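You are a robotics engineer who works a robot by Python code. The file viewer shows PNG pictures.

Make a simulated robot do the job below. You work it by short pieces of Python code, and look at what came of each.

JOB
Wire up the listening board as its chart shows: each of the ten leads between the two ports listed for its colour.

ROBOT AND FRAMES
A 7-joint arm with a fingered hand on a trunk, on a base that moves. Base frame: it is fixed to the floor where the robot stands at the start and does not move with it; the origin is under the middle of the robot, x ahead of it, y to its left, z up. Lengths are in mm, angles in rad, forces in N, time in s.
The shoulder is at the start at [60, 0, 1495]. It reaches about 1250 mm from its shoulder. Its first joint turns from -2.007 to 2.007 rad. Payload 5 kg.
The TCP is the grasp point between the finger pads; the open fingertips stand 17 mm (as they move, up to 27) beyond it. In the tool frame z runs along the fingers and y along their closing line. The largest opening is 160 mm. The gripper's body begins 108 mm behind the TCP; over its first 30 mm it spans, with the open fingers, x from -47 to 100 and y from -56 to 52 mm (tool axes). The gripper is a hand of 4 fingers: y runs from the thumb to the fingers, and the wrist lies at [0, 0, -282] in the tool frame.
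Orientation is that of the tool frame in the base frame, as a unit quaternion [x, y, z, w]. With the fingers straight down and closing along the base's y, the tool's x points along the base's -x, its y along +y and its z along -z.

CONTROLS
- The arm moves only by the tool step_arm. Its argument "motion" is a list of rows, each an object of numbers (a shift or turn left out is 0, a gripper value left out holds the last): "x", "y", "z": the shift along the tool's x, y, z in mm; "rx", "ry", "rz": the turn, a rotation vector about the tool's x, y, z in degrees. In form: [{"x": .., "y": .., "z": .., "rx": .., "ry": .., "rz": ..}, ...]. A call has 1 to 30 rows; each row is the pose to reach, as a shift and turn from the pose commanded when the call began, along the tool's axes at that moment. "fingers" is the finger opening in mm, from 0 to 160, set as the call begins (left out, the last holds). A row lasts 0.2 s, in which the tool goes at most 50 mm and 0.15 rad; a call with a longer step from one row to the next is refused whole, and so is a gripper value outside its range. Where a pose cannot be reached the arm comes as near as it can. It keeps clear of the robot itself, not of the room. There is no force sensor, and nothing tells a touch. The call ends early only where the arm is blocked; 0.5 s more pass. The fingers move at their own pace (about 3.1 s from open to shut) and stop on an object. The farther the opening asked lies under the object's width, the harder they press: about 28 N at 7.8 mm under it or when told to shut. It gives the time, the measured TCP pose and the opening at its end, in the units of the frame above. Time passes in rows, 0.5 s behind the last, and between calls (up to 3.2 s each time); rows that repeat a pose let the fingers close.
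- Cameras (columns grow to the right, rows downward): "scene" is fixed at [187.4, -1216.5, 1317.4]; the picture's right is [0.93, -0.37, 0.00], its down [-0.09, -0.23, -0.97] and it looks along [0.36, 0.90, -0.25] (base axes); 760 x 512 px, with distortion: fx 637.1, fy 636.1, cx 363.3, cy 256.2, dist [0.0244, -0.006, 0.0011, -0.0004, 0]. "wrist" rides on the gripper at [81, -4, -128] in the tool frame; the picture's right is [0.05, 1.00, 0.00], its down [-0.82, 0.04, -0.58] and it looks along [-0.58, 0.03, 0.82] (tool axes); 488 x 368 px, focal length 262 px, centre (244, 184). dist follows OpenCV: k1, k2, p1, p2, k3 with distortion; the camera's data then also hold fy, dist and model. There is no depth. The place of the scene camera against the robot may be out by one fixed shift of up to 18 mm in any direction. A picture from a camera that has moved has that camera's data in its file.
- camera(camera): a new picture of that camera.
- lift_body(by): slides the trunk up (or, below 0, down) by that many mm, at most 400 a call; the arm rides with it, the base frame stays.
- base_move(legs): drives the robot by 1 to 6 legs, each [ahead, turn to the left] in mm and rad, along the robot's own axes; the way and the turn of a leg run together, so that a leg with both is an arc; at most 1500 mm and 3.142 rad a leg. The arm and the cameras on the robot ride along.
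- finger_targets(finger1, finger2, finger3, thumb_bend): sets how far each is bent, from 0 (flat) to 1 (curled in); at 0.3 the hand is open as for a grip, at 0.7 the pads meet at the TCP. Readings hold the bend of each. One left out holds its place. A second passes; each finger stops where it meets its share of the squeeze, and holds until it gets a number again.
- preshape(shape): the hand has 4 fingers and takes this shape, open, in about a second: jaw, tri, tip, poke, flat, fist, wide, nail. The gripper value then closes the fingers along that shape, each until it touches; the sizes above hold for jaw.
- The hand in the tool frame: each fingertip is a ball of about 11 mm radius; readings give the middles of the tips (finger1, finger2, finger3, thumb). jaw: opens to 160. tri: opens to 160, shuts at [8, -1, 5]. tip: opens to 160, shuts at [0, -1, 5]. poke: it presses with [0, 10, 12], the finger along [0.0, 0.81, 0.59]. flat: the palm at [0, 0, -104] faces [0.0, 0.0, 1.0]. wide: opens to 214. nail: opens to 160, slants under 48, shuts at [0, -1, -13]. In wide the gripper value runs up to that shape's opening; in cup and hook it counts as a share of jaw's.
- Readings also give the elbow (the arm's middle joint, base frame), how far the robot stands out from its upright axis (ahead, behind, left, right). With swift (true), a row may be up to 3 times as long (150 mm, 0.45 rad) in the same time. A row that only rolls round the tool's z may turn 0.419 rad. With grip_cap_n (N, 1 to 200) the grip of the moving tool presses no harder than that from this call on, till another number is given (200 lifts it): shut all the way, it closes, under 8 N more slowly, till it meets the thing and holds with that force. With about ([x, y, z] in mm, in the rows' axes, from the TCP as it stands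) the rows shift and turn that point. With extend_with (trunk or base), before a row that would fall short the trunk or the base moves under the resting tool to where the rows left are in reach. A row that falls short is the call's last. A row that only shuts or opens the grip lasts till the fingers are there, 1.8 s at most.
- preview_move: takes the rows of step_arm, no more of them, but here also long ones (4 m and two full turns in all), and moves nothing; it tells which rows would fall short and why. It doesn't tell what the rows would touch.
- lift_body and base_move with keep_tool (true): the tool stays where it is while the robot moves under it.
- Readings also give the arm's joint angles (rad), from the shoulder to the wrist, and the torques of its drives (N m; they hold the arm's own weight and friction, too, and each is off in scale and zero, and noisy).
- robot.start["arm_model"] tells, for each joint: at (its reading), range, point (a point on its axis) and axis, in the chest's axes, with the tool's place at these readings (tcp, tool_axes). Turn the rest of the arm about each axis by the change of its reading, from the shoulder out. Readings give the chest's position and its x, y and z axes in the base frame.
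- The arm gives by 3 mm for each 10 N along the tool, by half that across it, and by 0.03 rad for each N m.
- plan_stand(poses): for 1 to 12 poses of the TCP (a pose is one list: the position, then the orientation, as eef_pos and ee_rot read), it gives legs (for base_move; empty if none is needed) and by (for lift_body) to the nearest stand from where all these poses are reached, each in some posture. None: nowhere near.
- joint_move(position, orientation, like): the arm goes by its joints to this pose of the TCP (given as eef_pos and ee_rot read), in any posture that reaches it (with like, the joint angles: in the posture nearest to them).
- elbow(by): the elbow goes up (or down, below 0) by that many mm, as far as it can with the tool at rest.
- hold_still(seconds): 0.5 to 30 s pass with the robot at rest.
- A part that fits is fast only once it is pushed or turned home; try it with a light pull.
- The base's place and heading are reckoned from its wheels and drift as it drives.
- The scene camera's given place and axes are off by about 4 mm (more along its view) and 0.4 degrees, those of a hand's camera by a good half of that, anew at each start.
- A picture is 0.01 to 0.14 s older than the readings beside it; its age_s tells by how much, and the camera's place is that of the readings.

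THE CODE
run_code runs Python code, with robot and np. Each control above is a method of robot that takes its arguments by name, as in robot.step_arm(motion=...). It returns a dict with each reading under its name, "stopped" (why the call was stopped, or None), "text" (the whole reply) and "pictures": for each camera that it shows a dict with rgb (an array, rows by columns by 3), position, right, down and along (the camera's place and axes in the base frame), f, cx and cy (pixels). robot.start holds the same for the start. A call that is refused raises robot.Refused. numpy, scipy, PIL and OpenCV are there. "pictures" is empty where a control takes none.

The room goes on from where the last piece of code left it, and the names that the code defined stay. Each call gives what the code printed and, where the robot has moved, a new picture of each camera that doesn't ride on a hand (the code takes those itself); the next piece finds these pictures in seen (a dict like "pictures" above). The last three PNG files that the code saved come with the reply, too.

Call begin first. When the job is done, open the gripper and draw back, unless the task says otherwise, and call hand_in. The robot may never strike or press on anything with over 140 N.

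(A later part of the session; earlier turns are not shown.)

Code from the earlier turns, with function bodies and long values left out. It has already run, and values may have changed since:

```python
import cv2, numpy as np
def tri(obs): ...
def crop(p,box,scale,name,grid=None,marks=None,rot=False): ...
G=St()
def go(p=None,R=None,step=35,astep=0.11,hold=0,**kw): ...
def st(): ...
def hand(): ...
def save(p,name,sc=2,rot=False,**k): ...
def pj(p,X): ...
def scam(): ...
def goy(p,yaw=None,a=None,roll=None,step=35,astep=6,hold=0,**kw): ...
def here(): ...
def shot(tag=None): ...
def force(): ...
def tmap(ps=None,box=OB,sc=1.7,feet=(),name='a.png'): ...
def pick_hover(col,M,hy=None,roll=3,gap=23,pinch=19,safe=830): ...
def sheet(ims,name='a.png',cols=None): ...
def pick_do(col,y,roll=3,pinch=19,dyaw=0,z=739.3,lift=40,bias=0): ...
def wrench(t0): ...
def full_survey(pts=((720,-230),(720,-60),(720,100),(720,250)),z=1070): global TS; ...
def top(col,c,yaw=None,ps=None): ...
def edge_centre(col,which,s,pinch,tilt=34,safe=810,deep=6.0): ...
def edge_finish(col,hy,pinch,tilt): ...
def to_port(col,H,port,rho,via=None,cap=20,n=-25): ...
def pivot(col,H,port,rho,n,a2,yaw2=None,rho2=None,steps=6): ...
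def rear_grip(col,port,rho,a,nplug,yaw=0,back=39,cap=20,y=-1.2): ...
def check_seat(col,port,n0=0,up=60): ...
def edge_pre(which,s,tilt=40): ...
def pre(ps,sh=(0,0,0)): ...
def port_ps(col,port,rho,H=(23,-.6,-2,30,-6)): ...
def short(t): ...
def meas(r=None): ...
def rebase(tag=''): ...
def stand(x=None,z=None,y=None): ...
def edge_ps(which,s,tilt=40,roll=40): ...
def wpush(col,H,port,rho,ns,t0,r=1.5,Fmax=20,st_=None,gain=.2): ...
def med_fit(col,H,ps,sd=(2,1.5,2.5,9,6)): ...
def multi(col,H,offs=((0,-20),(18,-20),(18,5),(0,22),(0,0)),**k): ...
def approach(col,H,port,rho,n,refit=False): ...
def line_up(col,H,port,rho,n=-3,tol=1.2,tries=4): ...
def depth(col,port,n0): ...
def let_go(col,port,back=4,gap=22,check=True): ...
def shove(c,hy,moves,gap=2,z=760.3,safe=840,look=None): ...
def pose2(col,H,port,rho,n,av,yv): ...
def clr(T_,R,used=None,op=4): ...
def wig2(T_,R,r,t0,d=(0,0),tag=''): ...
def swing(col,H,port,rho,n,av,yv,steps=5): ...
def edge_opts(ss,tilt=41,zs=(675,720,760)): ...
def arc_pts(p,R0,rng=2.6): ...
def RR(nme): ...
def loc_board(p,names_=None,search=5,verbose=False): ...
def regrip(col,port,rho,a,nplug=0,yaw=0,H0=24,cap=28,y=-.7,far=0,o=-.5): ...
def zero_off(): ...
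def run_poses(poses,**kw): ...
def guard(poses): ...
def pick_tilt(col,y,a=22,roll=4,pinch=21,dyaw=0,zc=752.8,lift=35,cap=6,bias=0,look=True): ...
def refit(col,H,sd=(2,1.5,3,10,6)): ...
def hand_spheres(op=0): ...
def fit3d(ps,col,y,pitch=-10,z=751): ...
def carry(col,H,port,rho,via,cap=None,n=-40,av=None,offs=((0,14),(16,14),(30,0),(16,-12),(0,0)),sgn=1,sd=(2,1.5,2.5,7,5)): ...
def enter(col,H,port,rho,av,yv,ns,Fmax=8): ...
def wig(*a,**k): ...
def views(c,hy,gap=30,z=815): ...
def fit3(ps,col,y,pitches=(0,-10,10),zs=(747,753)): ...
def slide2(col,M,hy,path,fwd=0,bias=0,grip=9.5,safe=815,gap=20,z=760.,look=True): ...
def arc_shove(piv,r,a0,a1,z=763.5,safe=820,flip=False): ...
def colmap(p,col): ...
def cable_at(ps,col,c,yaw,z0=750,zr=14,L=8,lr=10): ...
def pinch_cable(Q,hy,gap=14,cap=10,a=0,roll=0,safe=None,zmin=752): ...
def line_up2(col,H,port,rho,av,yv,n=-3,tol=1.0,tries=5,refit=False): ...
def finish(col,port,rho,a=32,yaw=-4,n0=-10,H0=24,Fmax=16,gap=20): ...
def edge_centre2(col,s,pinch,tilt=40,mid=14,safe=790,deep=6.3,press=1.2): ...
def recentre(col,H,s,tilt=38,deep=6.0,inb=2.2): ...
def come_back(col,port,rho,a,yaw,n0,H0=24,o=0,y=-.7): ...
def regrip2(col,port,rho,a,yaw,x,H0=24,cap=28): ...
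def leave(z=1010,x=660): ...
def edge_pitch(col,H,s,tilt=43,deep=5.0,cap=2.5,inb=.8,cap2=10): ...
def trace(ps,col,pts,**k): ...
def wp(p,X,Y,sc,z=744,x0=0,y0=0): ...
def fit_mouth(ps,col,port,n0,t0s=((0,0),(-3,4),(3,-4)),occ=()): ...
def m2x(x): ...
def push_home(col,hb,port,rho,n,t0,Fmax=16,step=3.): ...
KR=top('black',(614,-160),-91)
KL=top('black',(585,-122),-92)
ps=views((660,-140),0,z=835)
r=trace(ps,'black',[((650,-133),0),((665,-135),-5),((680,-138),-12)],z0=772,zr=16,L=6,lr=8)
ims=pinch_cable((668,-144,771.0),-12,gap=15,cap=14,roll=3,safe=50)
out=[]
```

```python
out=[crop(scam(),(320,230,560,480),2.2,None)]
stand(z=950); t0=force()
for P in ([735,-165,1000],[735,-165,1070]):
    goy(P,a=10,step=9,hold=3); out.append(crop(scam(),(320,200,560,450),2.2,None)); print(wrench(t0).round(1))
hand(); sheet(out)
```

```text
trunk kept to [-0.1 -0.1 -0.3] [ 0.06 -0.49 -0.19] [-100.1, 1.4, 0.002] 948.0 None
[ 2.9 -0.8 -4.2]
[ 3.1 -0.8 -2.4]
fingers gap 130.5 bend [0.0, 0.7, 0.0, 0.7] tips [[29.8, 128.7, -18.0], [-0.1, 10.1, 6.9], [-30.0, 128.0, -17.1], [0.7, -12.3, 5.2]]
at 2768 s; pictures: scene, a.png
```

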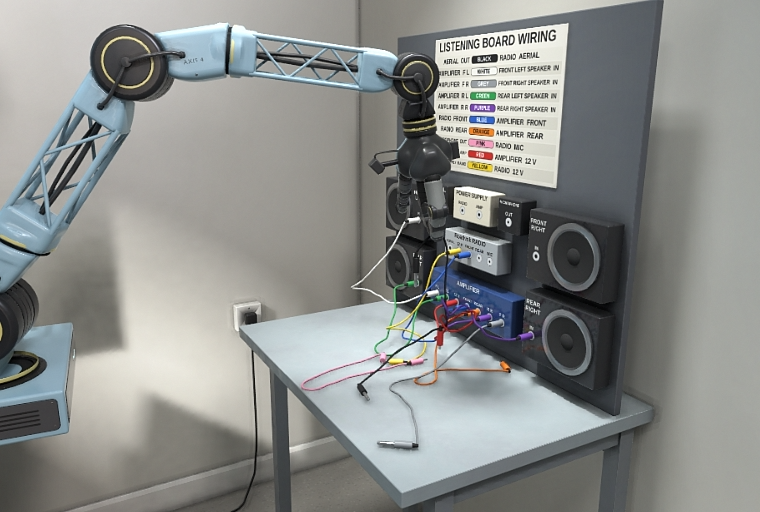

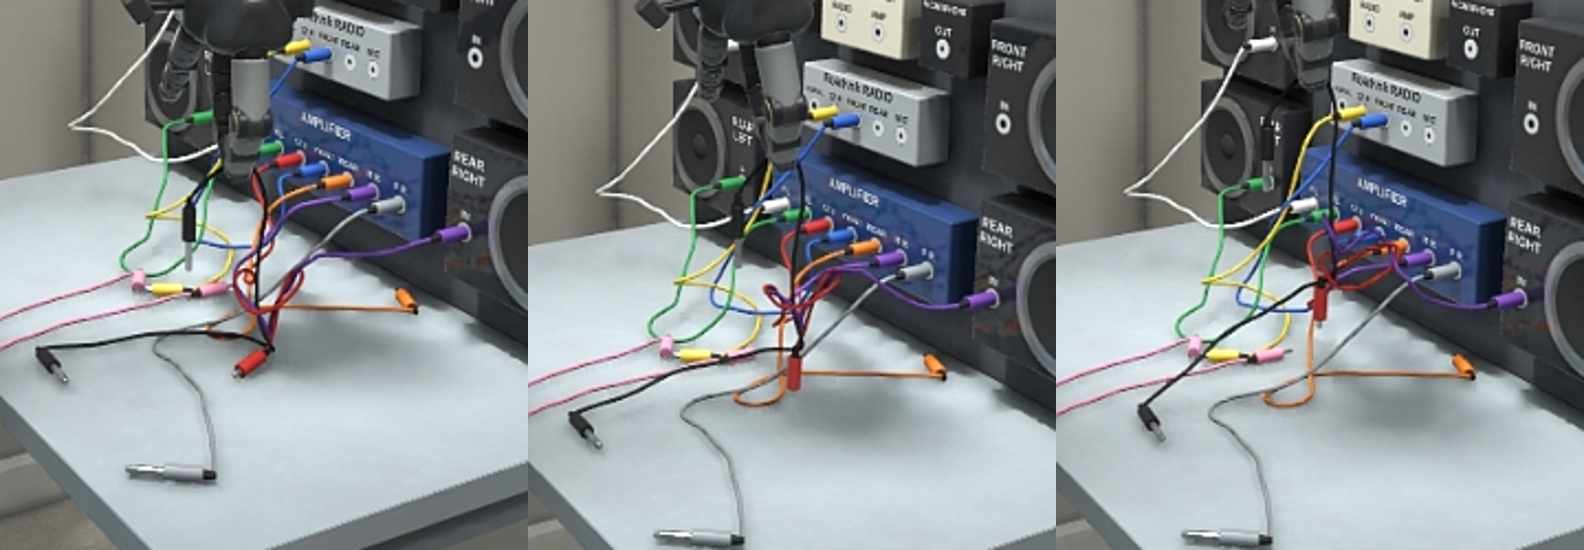

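```python
p=shot(); s_=scam()
sheet([crop(s_,(395,285,515,365),7.5,None),crop(p,(120,0,370,170),3.6,None,rot=True)])
```

```text
at 2769 s; pictures: a.png
```

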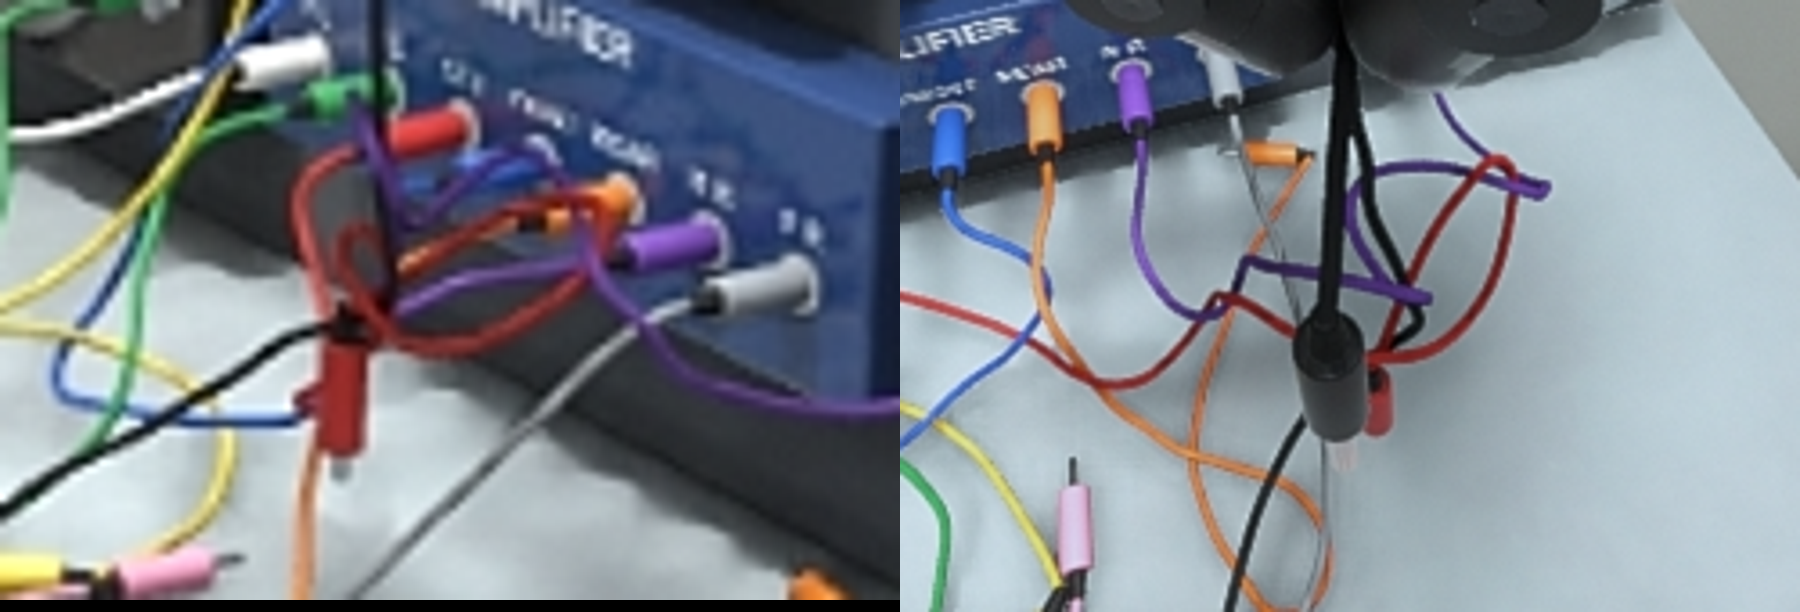

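```python
out=[]; t0=force()
for P in ([725,-165,1130],[715,-165,1190],[705,-165,1250]):
    goy(P,a=20,step=9,hold=4); out.append(crop(scam(),(320,150,560,430),2.2,None)); F=wrench(t0); print(F.round(1))
    if abs(F[2])>6: break
hand(); sheet(out)
```

```text
[ 1.9 -1.1 -2. ]
[ 2.5 -0.8 -3.3]
[ 2.8 -1.3 -3.6]
fingers gap 130.5 bend [0.0, 0.7, 0.0, 0.7] tips [[29.8, 128.7, -18.0], [-0.1, 10.1, 6.9], [-30.0, 128.0, -17.1], [0.7, -12.3, 5.2]]
at 2776 s; pictures: scene, a.png
```

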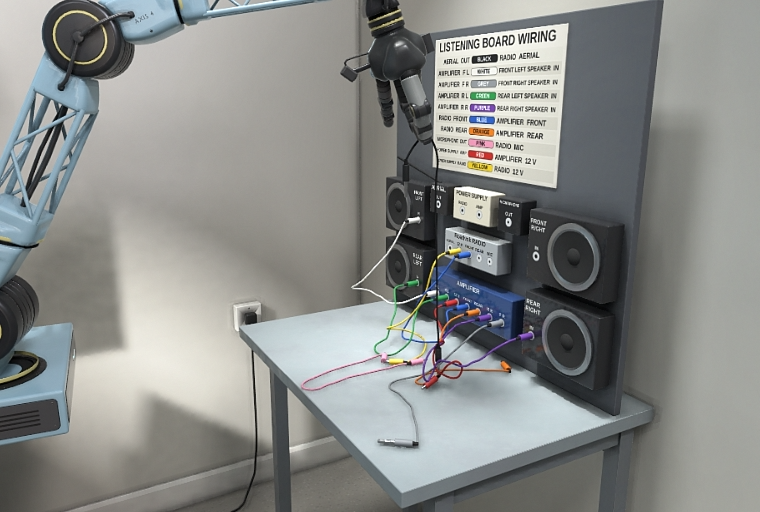

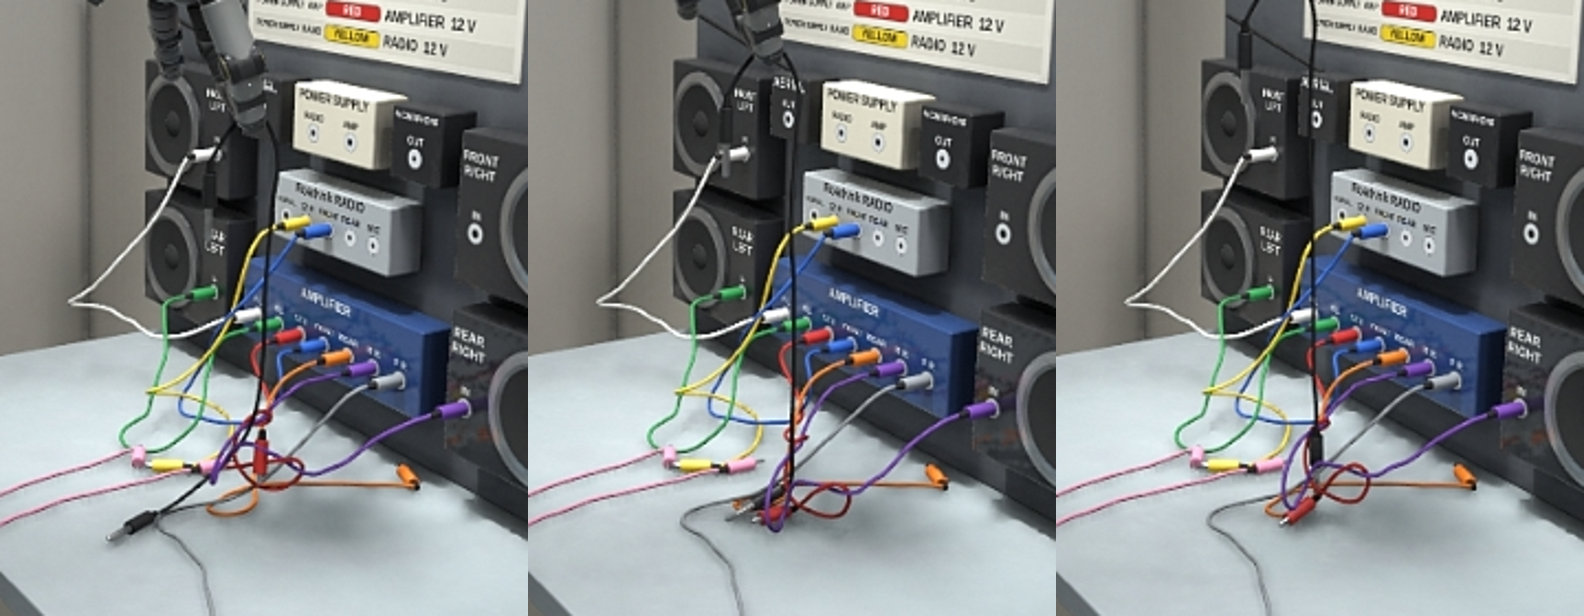

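```python
stand(z=1050)
goy([700,-165,1345],a=20,step=9,hold=3); i0=crop(scam(),(300,150,560,430),2.2,None)
goy([560,-140,1345],step=10,hold=2); goy([520,90,1330],25,10,0,step=10,hold=10); i1=crop(scam(),(220,130,480,410),2.2,None)
p=shot(); sheet([i0,i1,save(p,None,1.5,rot=True)]); st()
```

```text
trunk kept to [-1.1 -0.1  0.8] [-0.08 -0.3  -0.08] [-100.1, 1.4, 0.002] 1049.0 None
t 2792.4 pos [ 520.7   89.4 1329.4] err [-2.61  3.03  0.77] rerr(deg) [ 0.24 -0.4  -0.19] gap 130.5 q [-0.016, 0.037, 0.119, 1.499, 0.049, 1.431, -1.871]
at 2792 s; pictures: scene, a.png
```

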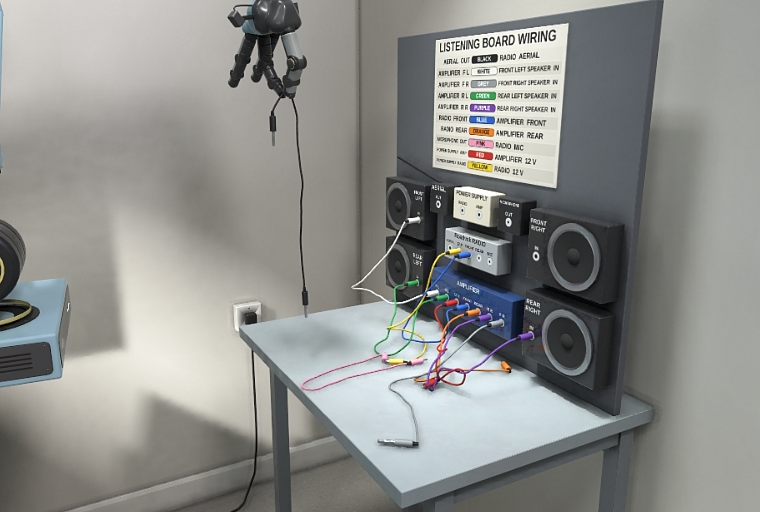

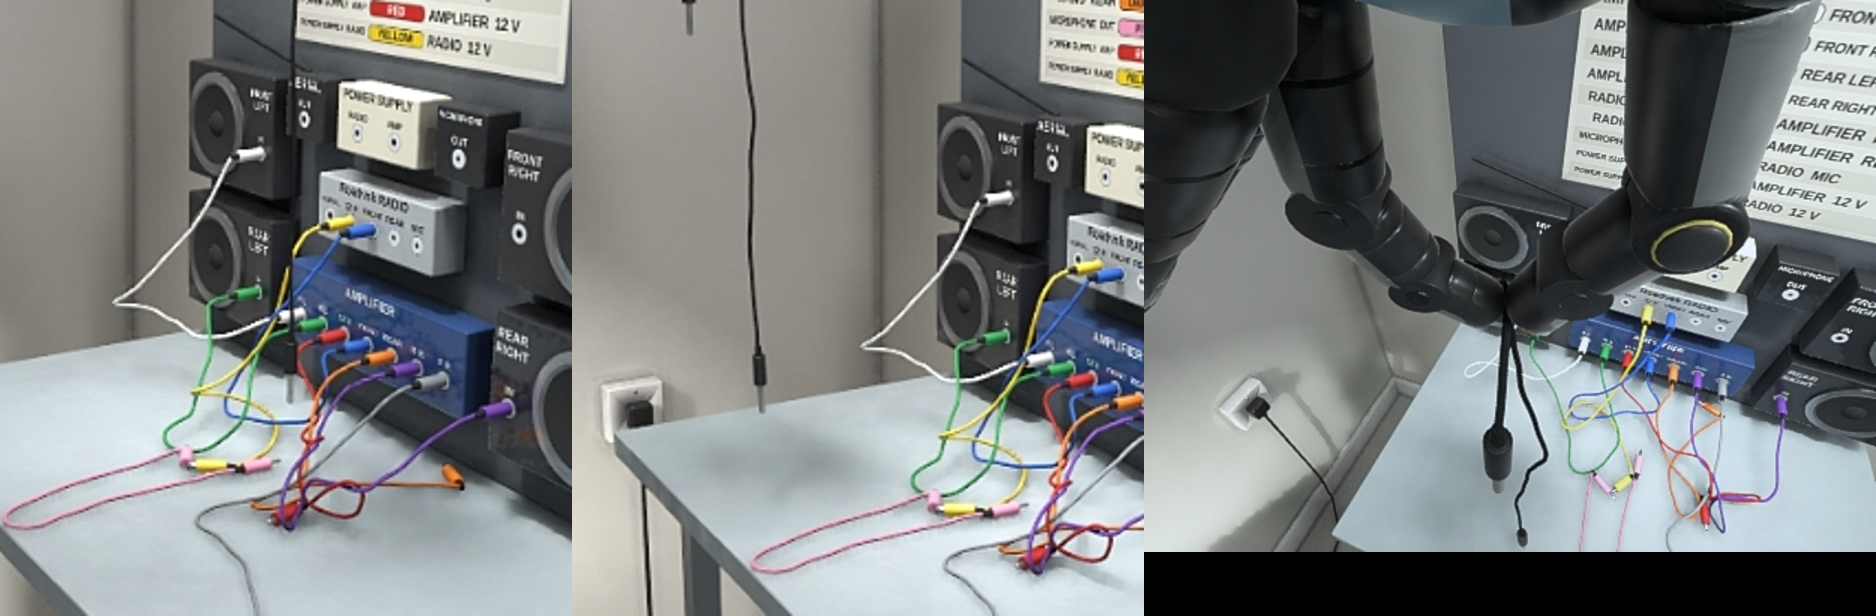

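```python
s_=scam(); X,e=tri([(s_,(306,317)),(p,(235,4))]); print(X,e); o=X-here(); print(o)
L=-o[2]; zt=740+L
def hp(x,y,z): return np.array([x-o[0],y-o[1],z])
goy(hp(545,80,zt+15),25,10,0,step=8,hold=8); goy(hp(545,84,zt-3),step=5,hold=1)
goy(hp(545,110,zt-12),step=5); goy(hp(545,160,zt-55),step=6); goy(hp(545,200,zt-100),step=7,hold=1); i0=crop(scam(),(220,130,480,410),2.2,None)
stand(z=900)
goy(hp(545,290,zt-200),step=8,hold=1); i1=crop(scam(),(220,130,480,410),2.2,None); sheet([i0,i1,save(shot(),None,1.5,rot=True)]); st()
```

```text
[549.73  76.02 839.49] [0.8, 0.8]
[  29.38  -13.68 -490.21]
trunk kept to [ 1.  -0.3  1.2] [ 0.24 -0.4  -0.19] [-100.1, 1.4, 0.002] 903.5 None
t 2813.2 pos [ 516.5  303.2 1028.6] err [ 1.46  2.98 -0.77] rerr(deg) [ 0.13 -0.42 -0.2 ] gap 130.5 q [-0.253, 0.178, 0.29, 1.672, -0.079, 1.119, -1.442]
at 2813 s; pictures: scene, a.png
```

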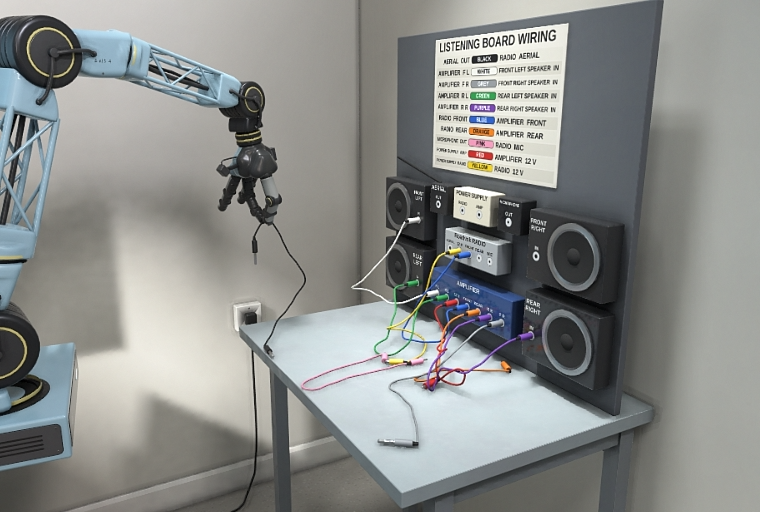

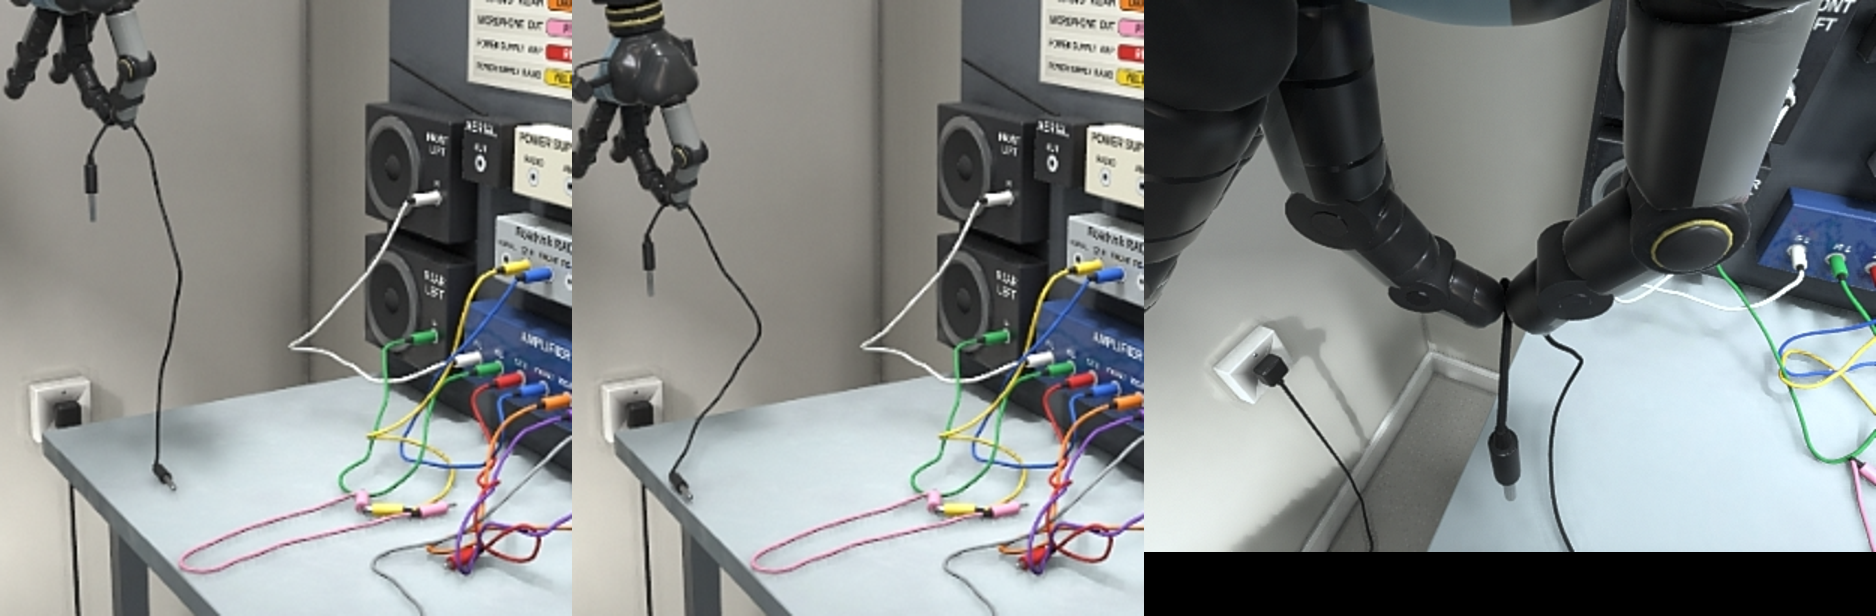

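```python
goy([600,270,1110],step=9); goy([660,240,1145],step=7,hold=4); s_=scam(); p=shot()
sheet([crop(s_,(220,160,480,410),2.4,None),save(p,None,1.6,rot=True)])
```

```text
at 2823 s; pictures: scene, a.png
```

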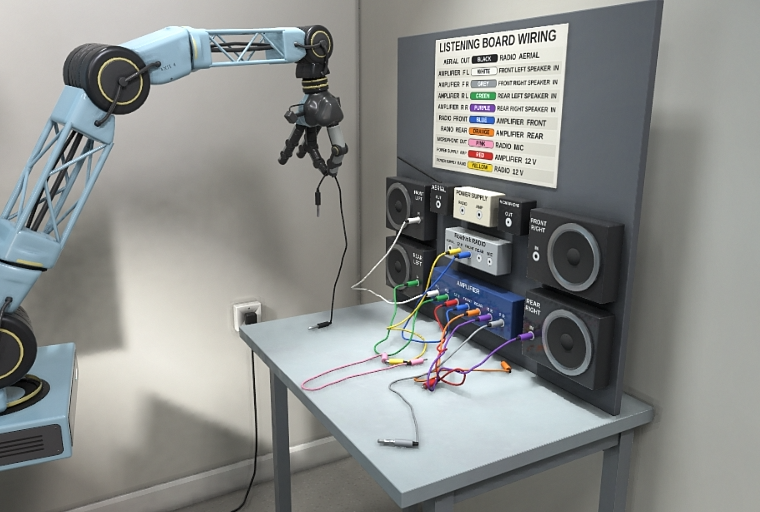

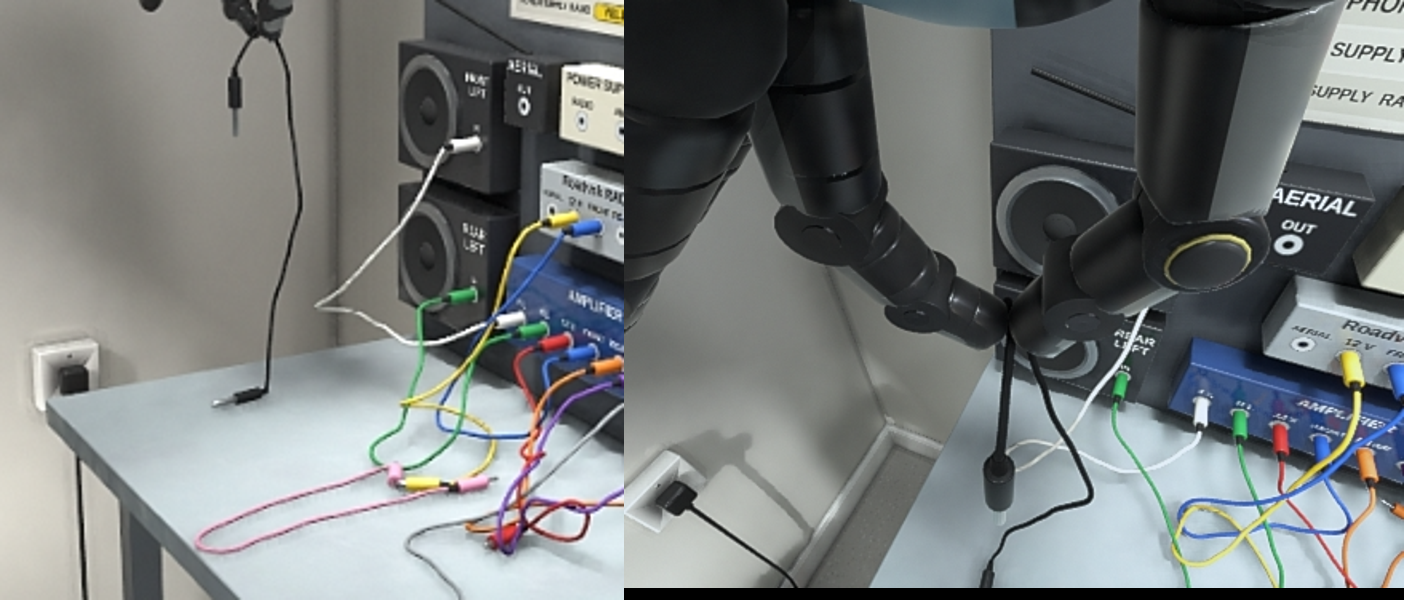

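```python
C=np.array([672,248,746.]); hd=np.array([-.25,-.968,0]); out=[]
for th,yw in ((15,30),(30,40),(45,50)):
    goy(C+412*(np.sin(np.radians(th))*hd+[0,0,np.cos(np.radians(th))]),yw,5,0,step=10)
out.append(crop(scam(),(250,200,500,440),2.3,None)); stand(z=780)
for th,yw in ((58,58),(69,62)):
    goy(C+414*(np.sin(np.radians(th))*hd+[0,0,np.cos(np.radians(th))]),yw,0,0,step=9,hold=3)
s_=scam(); p=shot(); st(); sheet(out+[crop(s_,(250,230,500,470),2.3,None),save(p,None,1.5,rot=True)])
```

```text
trunk kept to [-0.   0.1  0.7] [-0.17 -0.26 -0.42] [-100.1, 1.4, 0.002] 783.2 None
t 2841.8 pos [ 575.  -125.5  894.8] err [-0.72  3.46  0.44] rerr(deg) [ 0.24 -0.39 -0.56] gap 130.5 q [0.351, 0.265, 0.182, 1.569, -0.044, 1.306, -2.803]
at 2842 s; pictures: scene, a.png
```

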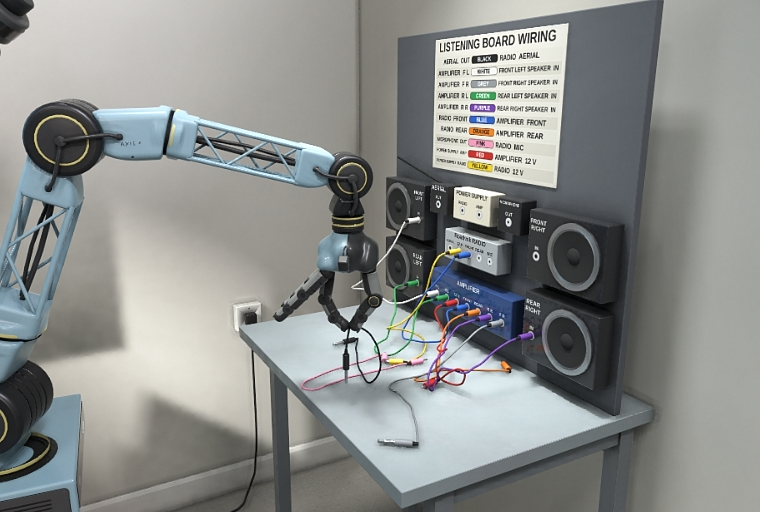

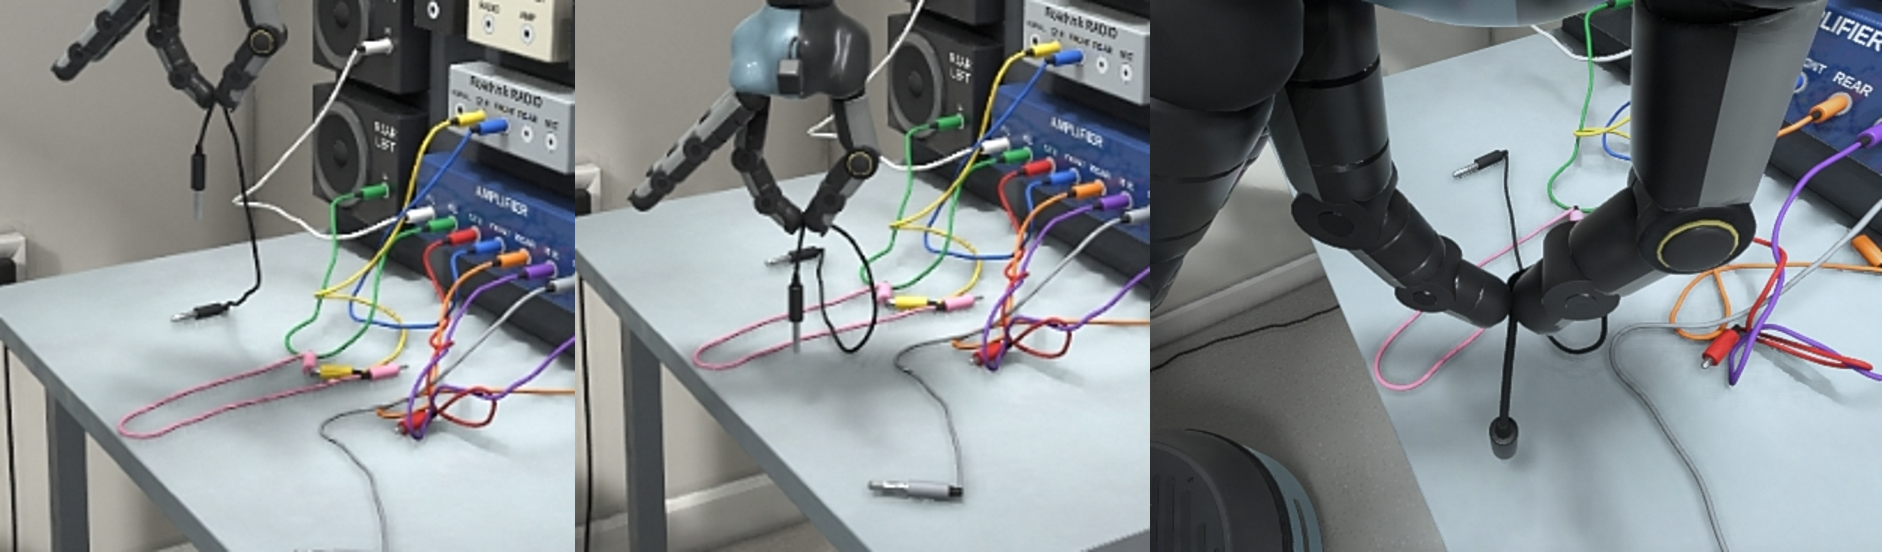

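```python
out=[]
for k,P in enumerate(([582,-185,893],[584,-180,868],[592,-160,845],[602,-140,815],[610,-125,788],[614,-118,772])):
    goy(P,step=6,hold=2)
    if k in (2,5): out.append(save(shot(),None,1.25,rot=True))
go(fingers=24,grip_cap_n=200,hold=3); go(G.p+[0,0,60],step=10,hold=2); out.append(save(shot(),None,1.25,rot=True)); sheet(out,'b.png')
goy([640,-120,930],0,0,0,step=20); full_survey(pts=((690,-290),(720,-160),(720,-30),(700,120))); tmap()
```

```text
at 2874 s; pictures: scene, b.png, a.png
```

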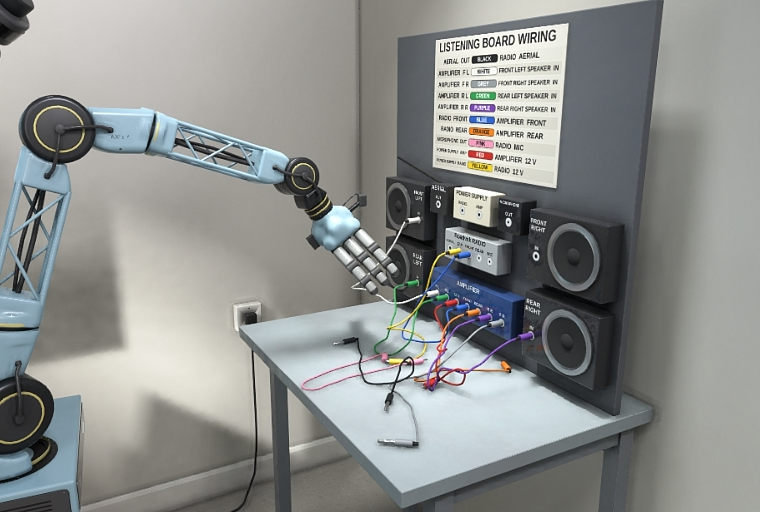

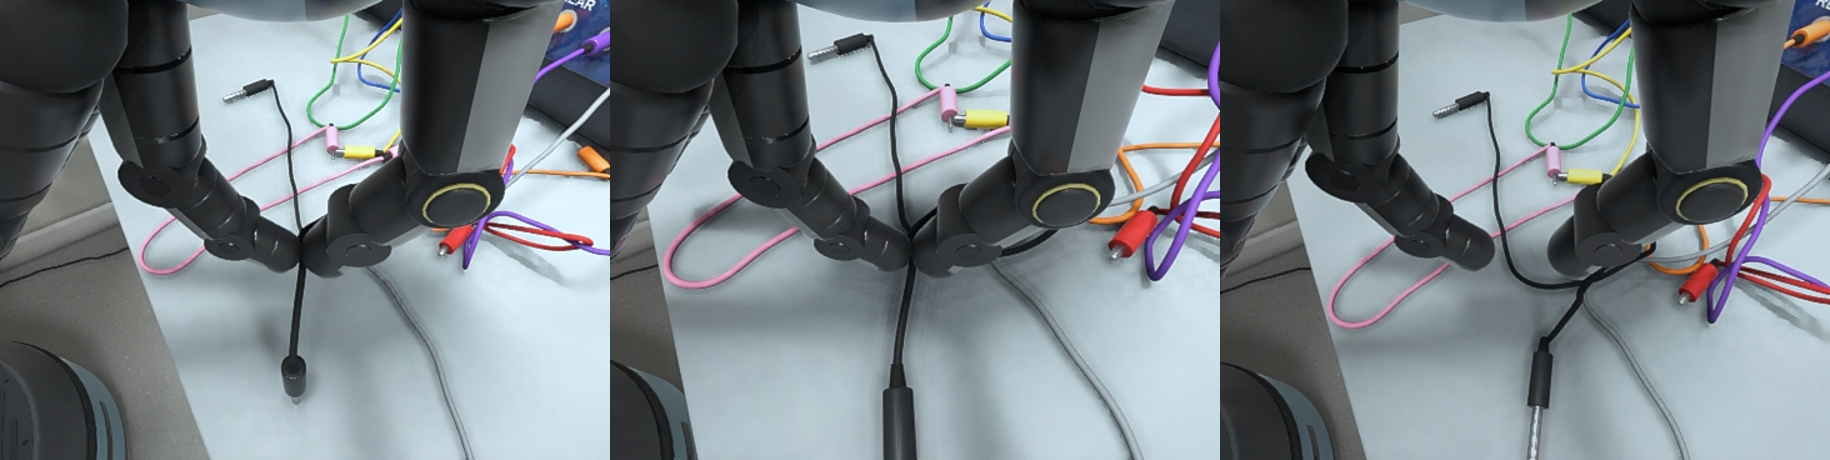

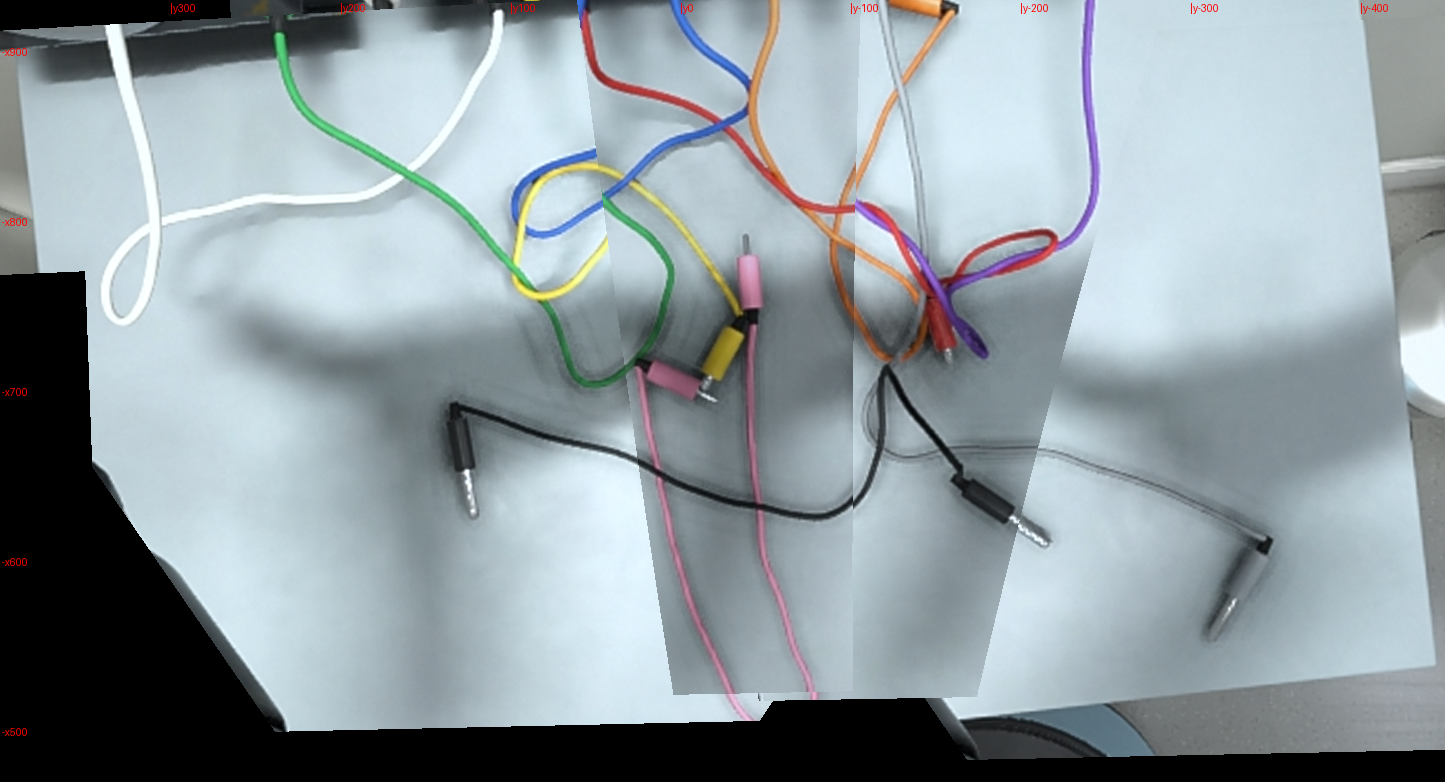

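```python
G.mode='nail'
KL=top('black',(670,131),-171); KR=top('black',(637,-180),-125)
goy([660,130,900],-171,0,0); stand(z=728)
y,s,im,p=pick_hover('black',KL,pinch=20); sheet([im,save(p,None,1.4,rot=True)])
```

```text
black [ 669.3   128.89 -168.98] 1.07
black [ 636.45 -180.57 -122.45] 1.29
trunk kept to [0.4 0.4 0. ] [ 0.03 -0.34 -0.4 ] [-100.1, 1.4, 0.002] 728.7 None
hover black [ 668.31  128.43 -169.62] 0.99 moved [-1.   -0.45]
at 2885 s; pictures: scene, a.png
```

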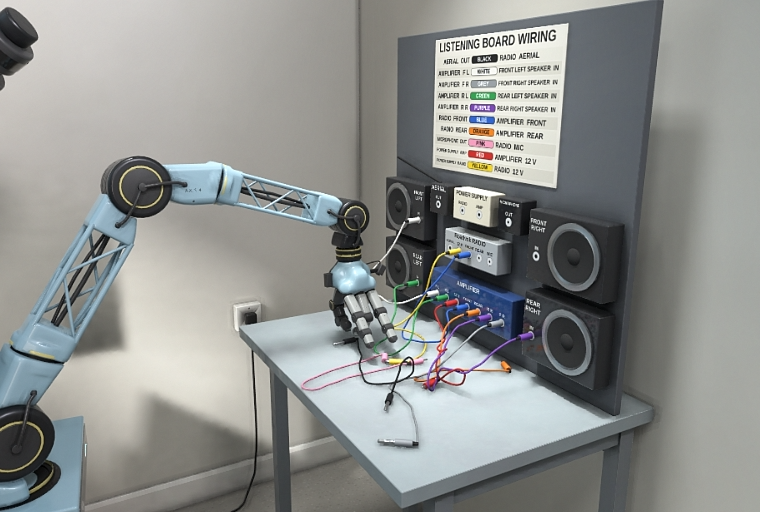

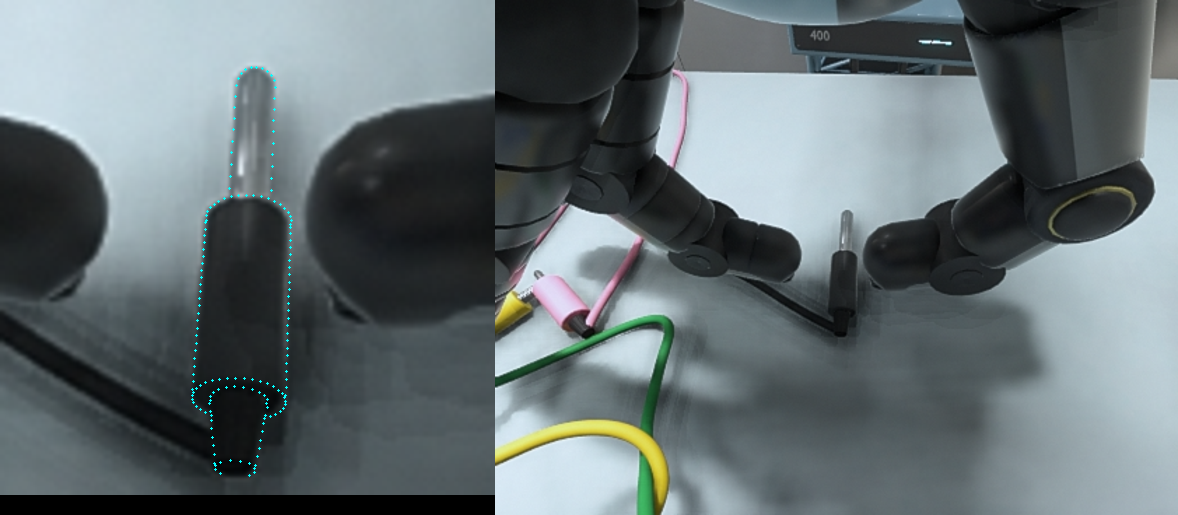

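```python
h,s,im=pick_do('black',y,pinch=17.5,roll=4)
goy([590,140,790],-140,0,8,step=12); goy([510,135,790],-83,0,15,step=12); st()
edge_opts([160,190,220],zs=(728,)); sheet([im,save(shot(),None,1.4,rot=True)])
```

```text
down [ 0.06 -0.26  0.9 ] [  1.07 -35.04  -2.19 -17.46  -0.76  -0.04   0.2 ]
nail gap 4.8 bend [0.16, 0.74, 0.26, 0.59] tips [[29.7, 105.7, 0.1], [-0.1, 11.9, -12.1], [-30.7, 96.4, 4.2], [0.2, -17.0, -15.0]]
inhand [-4.7  -2.14  1.55 -3.37 -0.16] 1.39
t 2899.0 pos [511.1 137.7 788. ] err [ 3.24  4.65 -0.16] rerr(deg) [ 0.15 -0.3  -0.52] gap 121.6 q [-0.332, 0.038, -0.072, 1.993, -0.045, 0.846, 0.175]
728 [(160, 'ok'), (190, 'ok'), (220, 'ok')]
at 2899 s; pictures: scene, a.png
```

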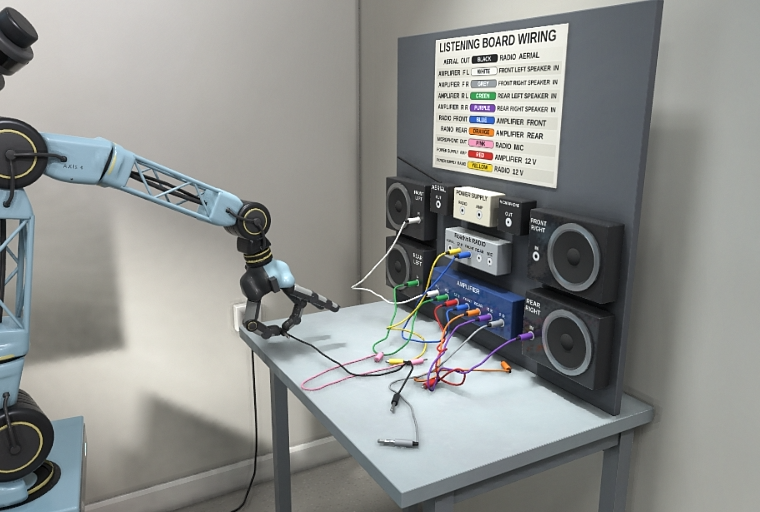

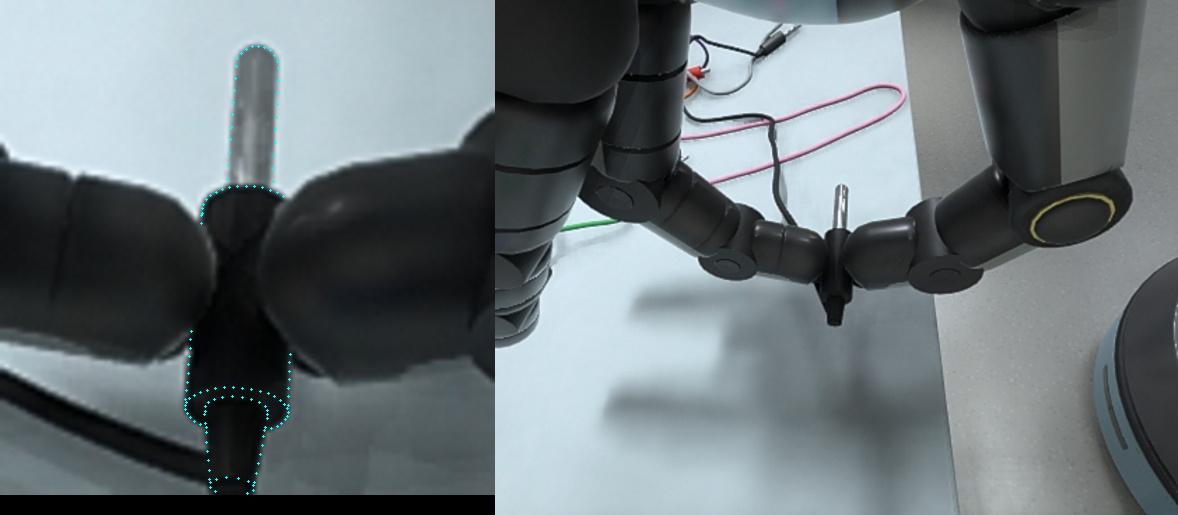

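```python
goy([505,60,785],step=10); goy([482,40,775],-83,0,20,step=8,hold=2)
sheet([save(shot(),None,1.4,rot=True),crop(scam(),(240,290,440,430),3.6,None)]); edge_opts([90],zs=(728,))
```

```text
728 [(90, '10B')]
at 2902 s; pictures: scene, a.png
```

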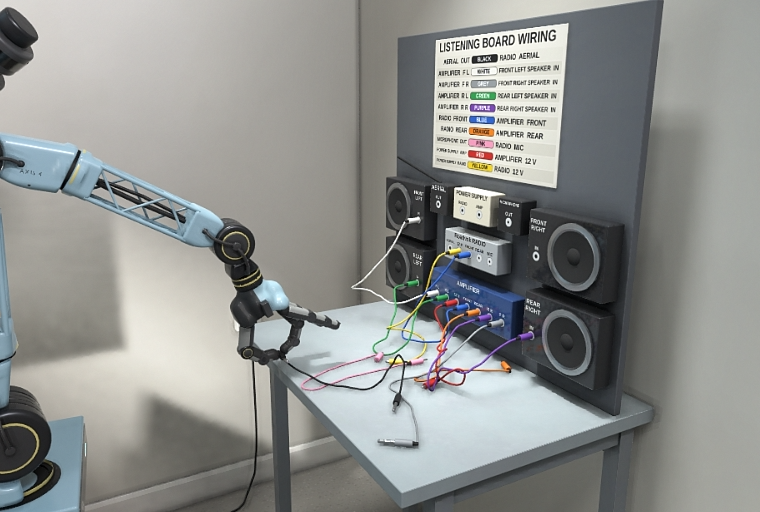

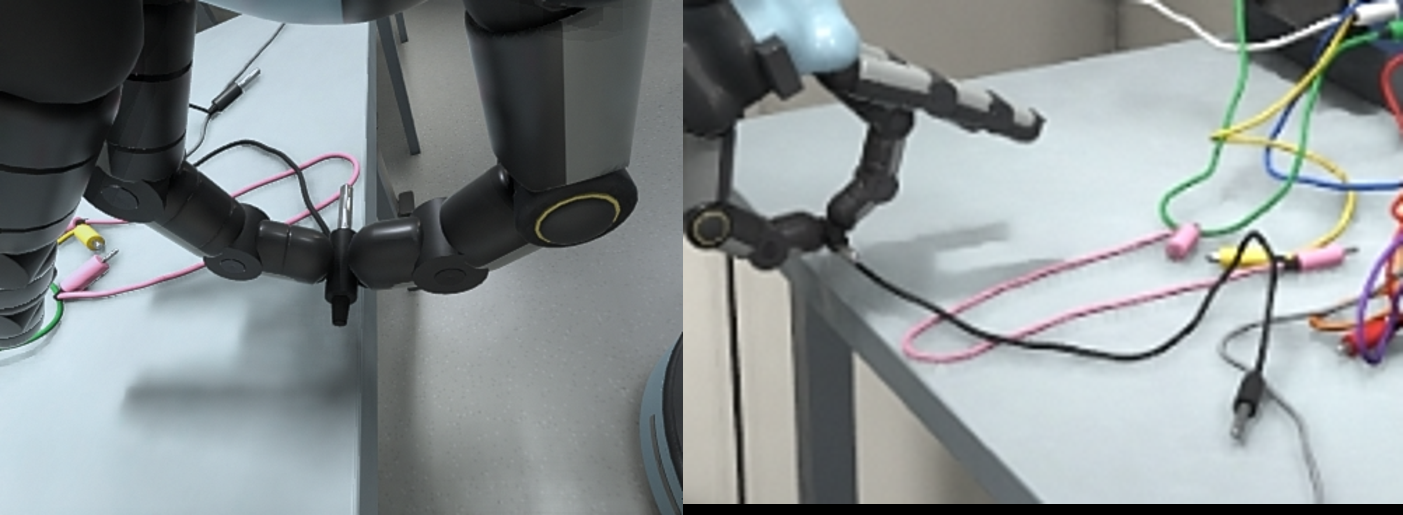

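```python
goy([520,20,880],-83,0,10,step=10); goy([535,-150,910],step=12); goy([530,-330,850],step=12); goy([515,-325,790],-83,0,20,step=8,hold=2)
sheet([save(shot(),None,1.4,rot=True),crop(scam(),(270,320,470,480),3.3,None)]); edge_opts([-290,-270,-250],zs=(680,728))
```

```text
680 [(-290, 'ok'), (-270, 'ok'), (-250, 'ok')]
728 [(-290, '18,19B'), (-270, '18,19B'), (-250, 'ok')]
at 2914 s; pictures: scene, a.png
```

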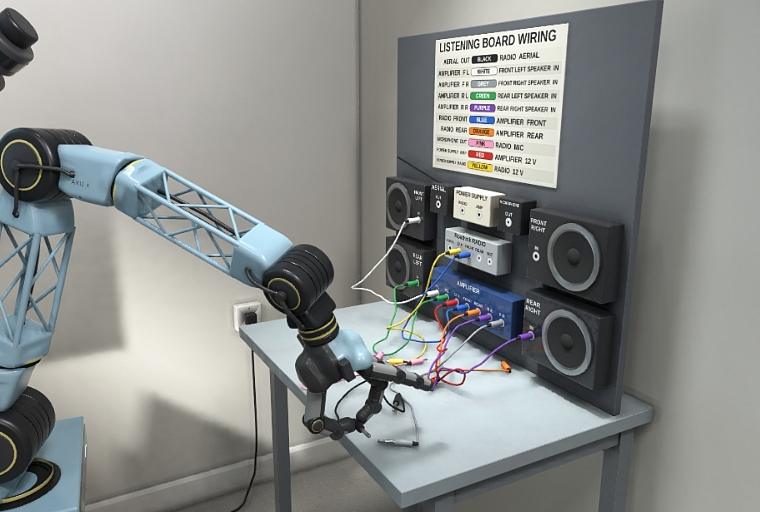

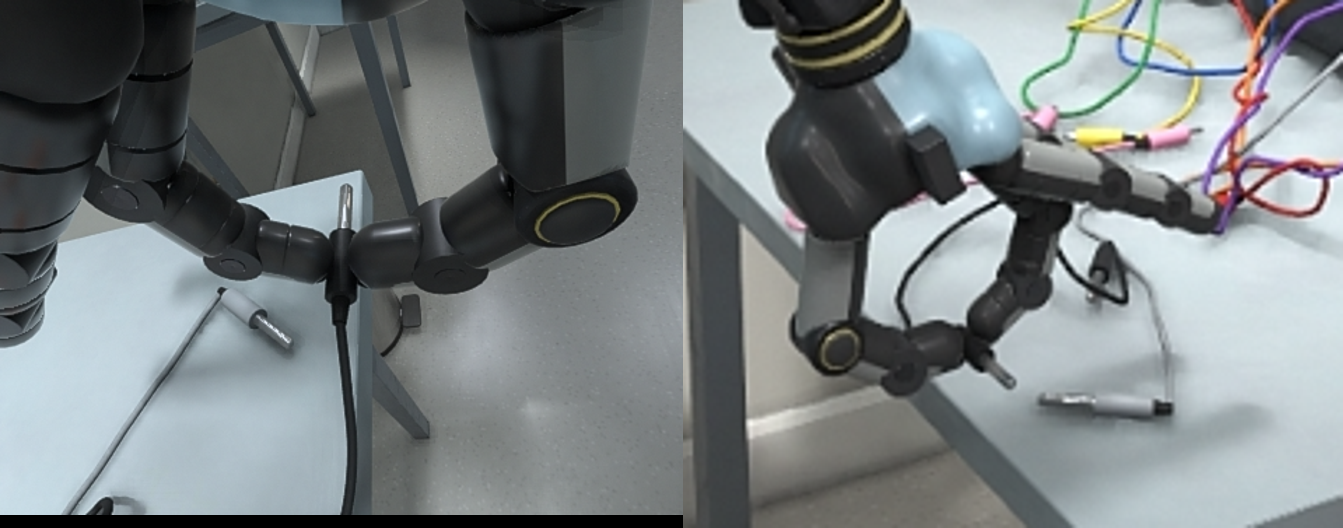

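```python
stand(z=685); print(short(pre(edge_ps('F',-255,41))))
H,ims=edge_centre('black','F',-255,19.5,tilt=41,safe=790,deep=6.3); sheet(ims[1:])
```

```text
trunk kept to [ 1.  -0.2 -0.1] [-0.24 -0.17 -0.46] [-100.1, 1.4, 0.002] 687.3 None
17,18,19P
t 2918.0 pos [ 511.2 -306.3  754.1] err [-0.65  1.12  1.03] rerr(deg) [ 0.37 -0.16 -0.11] gap 121.7 q [0.34, 0.084, -0.4, 2.063, 0.909, 0.705, -1.468]
edge scan [ 0.4 -4.  -4.2  1.2  1.   1.2  0.4  1.   1.2]
press -2.5632090350548284
eased 1.472972062115313 11.2
Traceback (most recent call last):
  File "code264", line 2, in <module>
    H,ims=edge_centre('black','F',-255,19.5,tilt=41,safe=790,deep=6.3); sheet(ims[1:])
          ~~~~~~~~~~~^^^^^^^^^^^^^^^^^^^^^^^^^^^^^^^^^^^^^^^^^^^^^^^^^
  File "code71", line 21, in edge_centre
    run_poses(ps+[ps[-1]]); G.a=tilt; ims.append(hv(box=(170,110,310,240),sc=3.4))
    ~~~~~~~~~^^^^^^^^^^^^^
  File "code148", line 14, in run_poses
    if (G.R.inv()*poses[-1][1]).magnitude()>.15 or np.linalg.norm(poses[-1][0]-G.p)>80: check_path(poses)
                                                                                        ~~~~~~~~~~^^^^^^^
  File "code48", line 8, in check_path
    if not t.startswith('every row'): raise RuntimeError('preview: '+t[:400])
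                                      ^^^^^^^^^^^^^^^^^^^^^^^^^^^^^^^^^^^^^^^
RuntimeError: preview: would fall short: row 8, 9, 10, 11, 12 (row 8: the arm can't take that pose from this posture; short by 1.0 mm and 0.087 rad; another posture of the arm reaches the last pose; with extend_with the robot looks for a place from which the rows are in reach)
fingertips at the last pose, as now bent (base frame): [[621.0, -270.0, 808.0], [530.0, -302.0, 755.0], [602.0, -315.0, 844.0], [503.0, -304.0, 7
at 2921 s; pictures: scene
```

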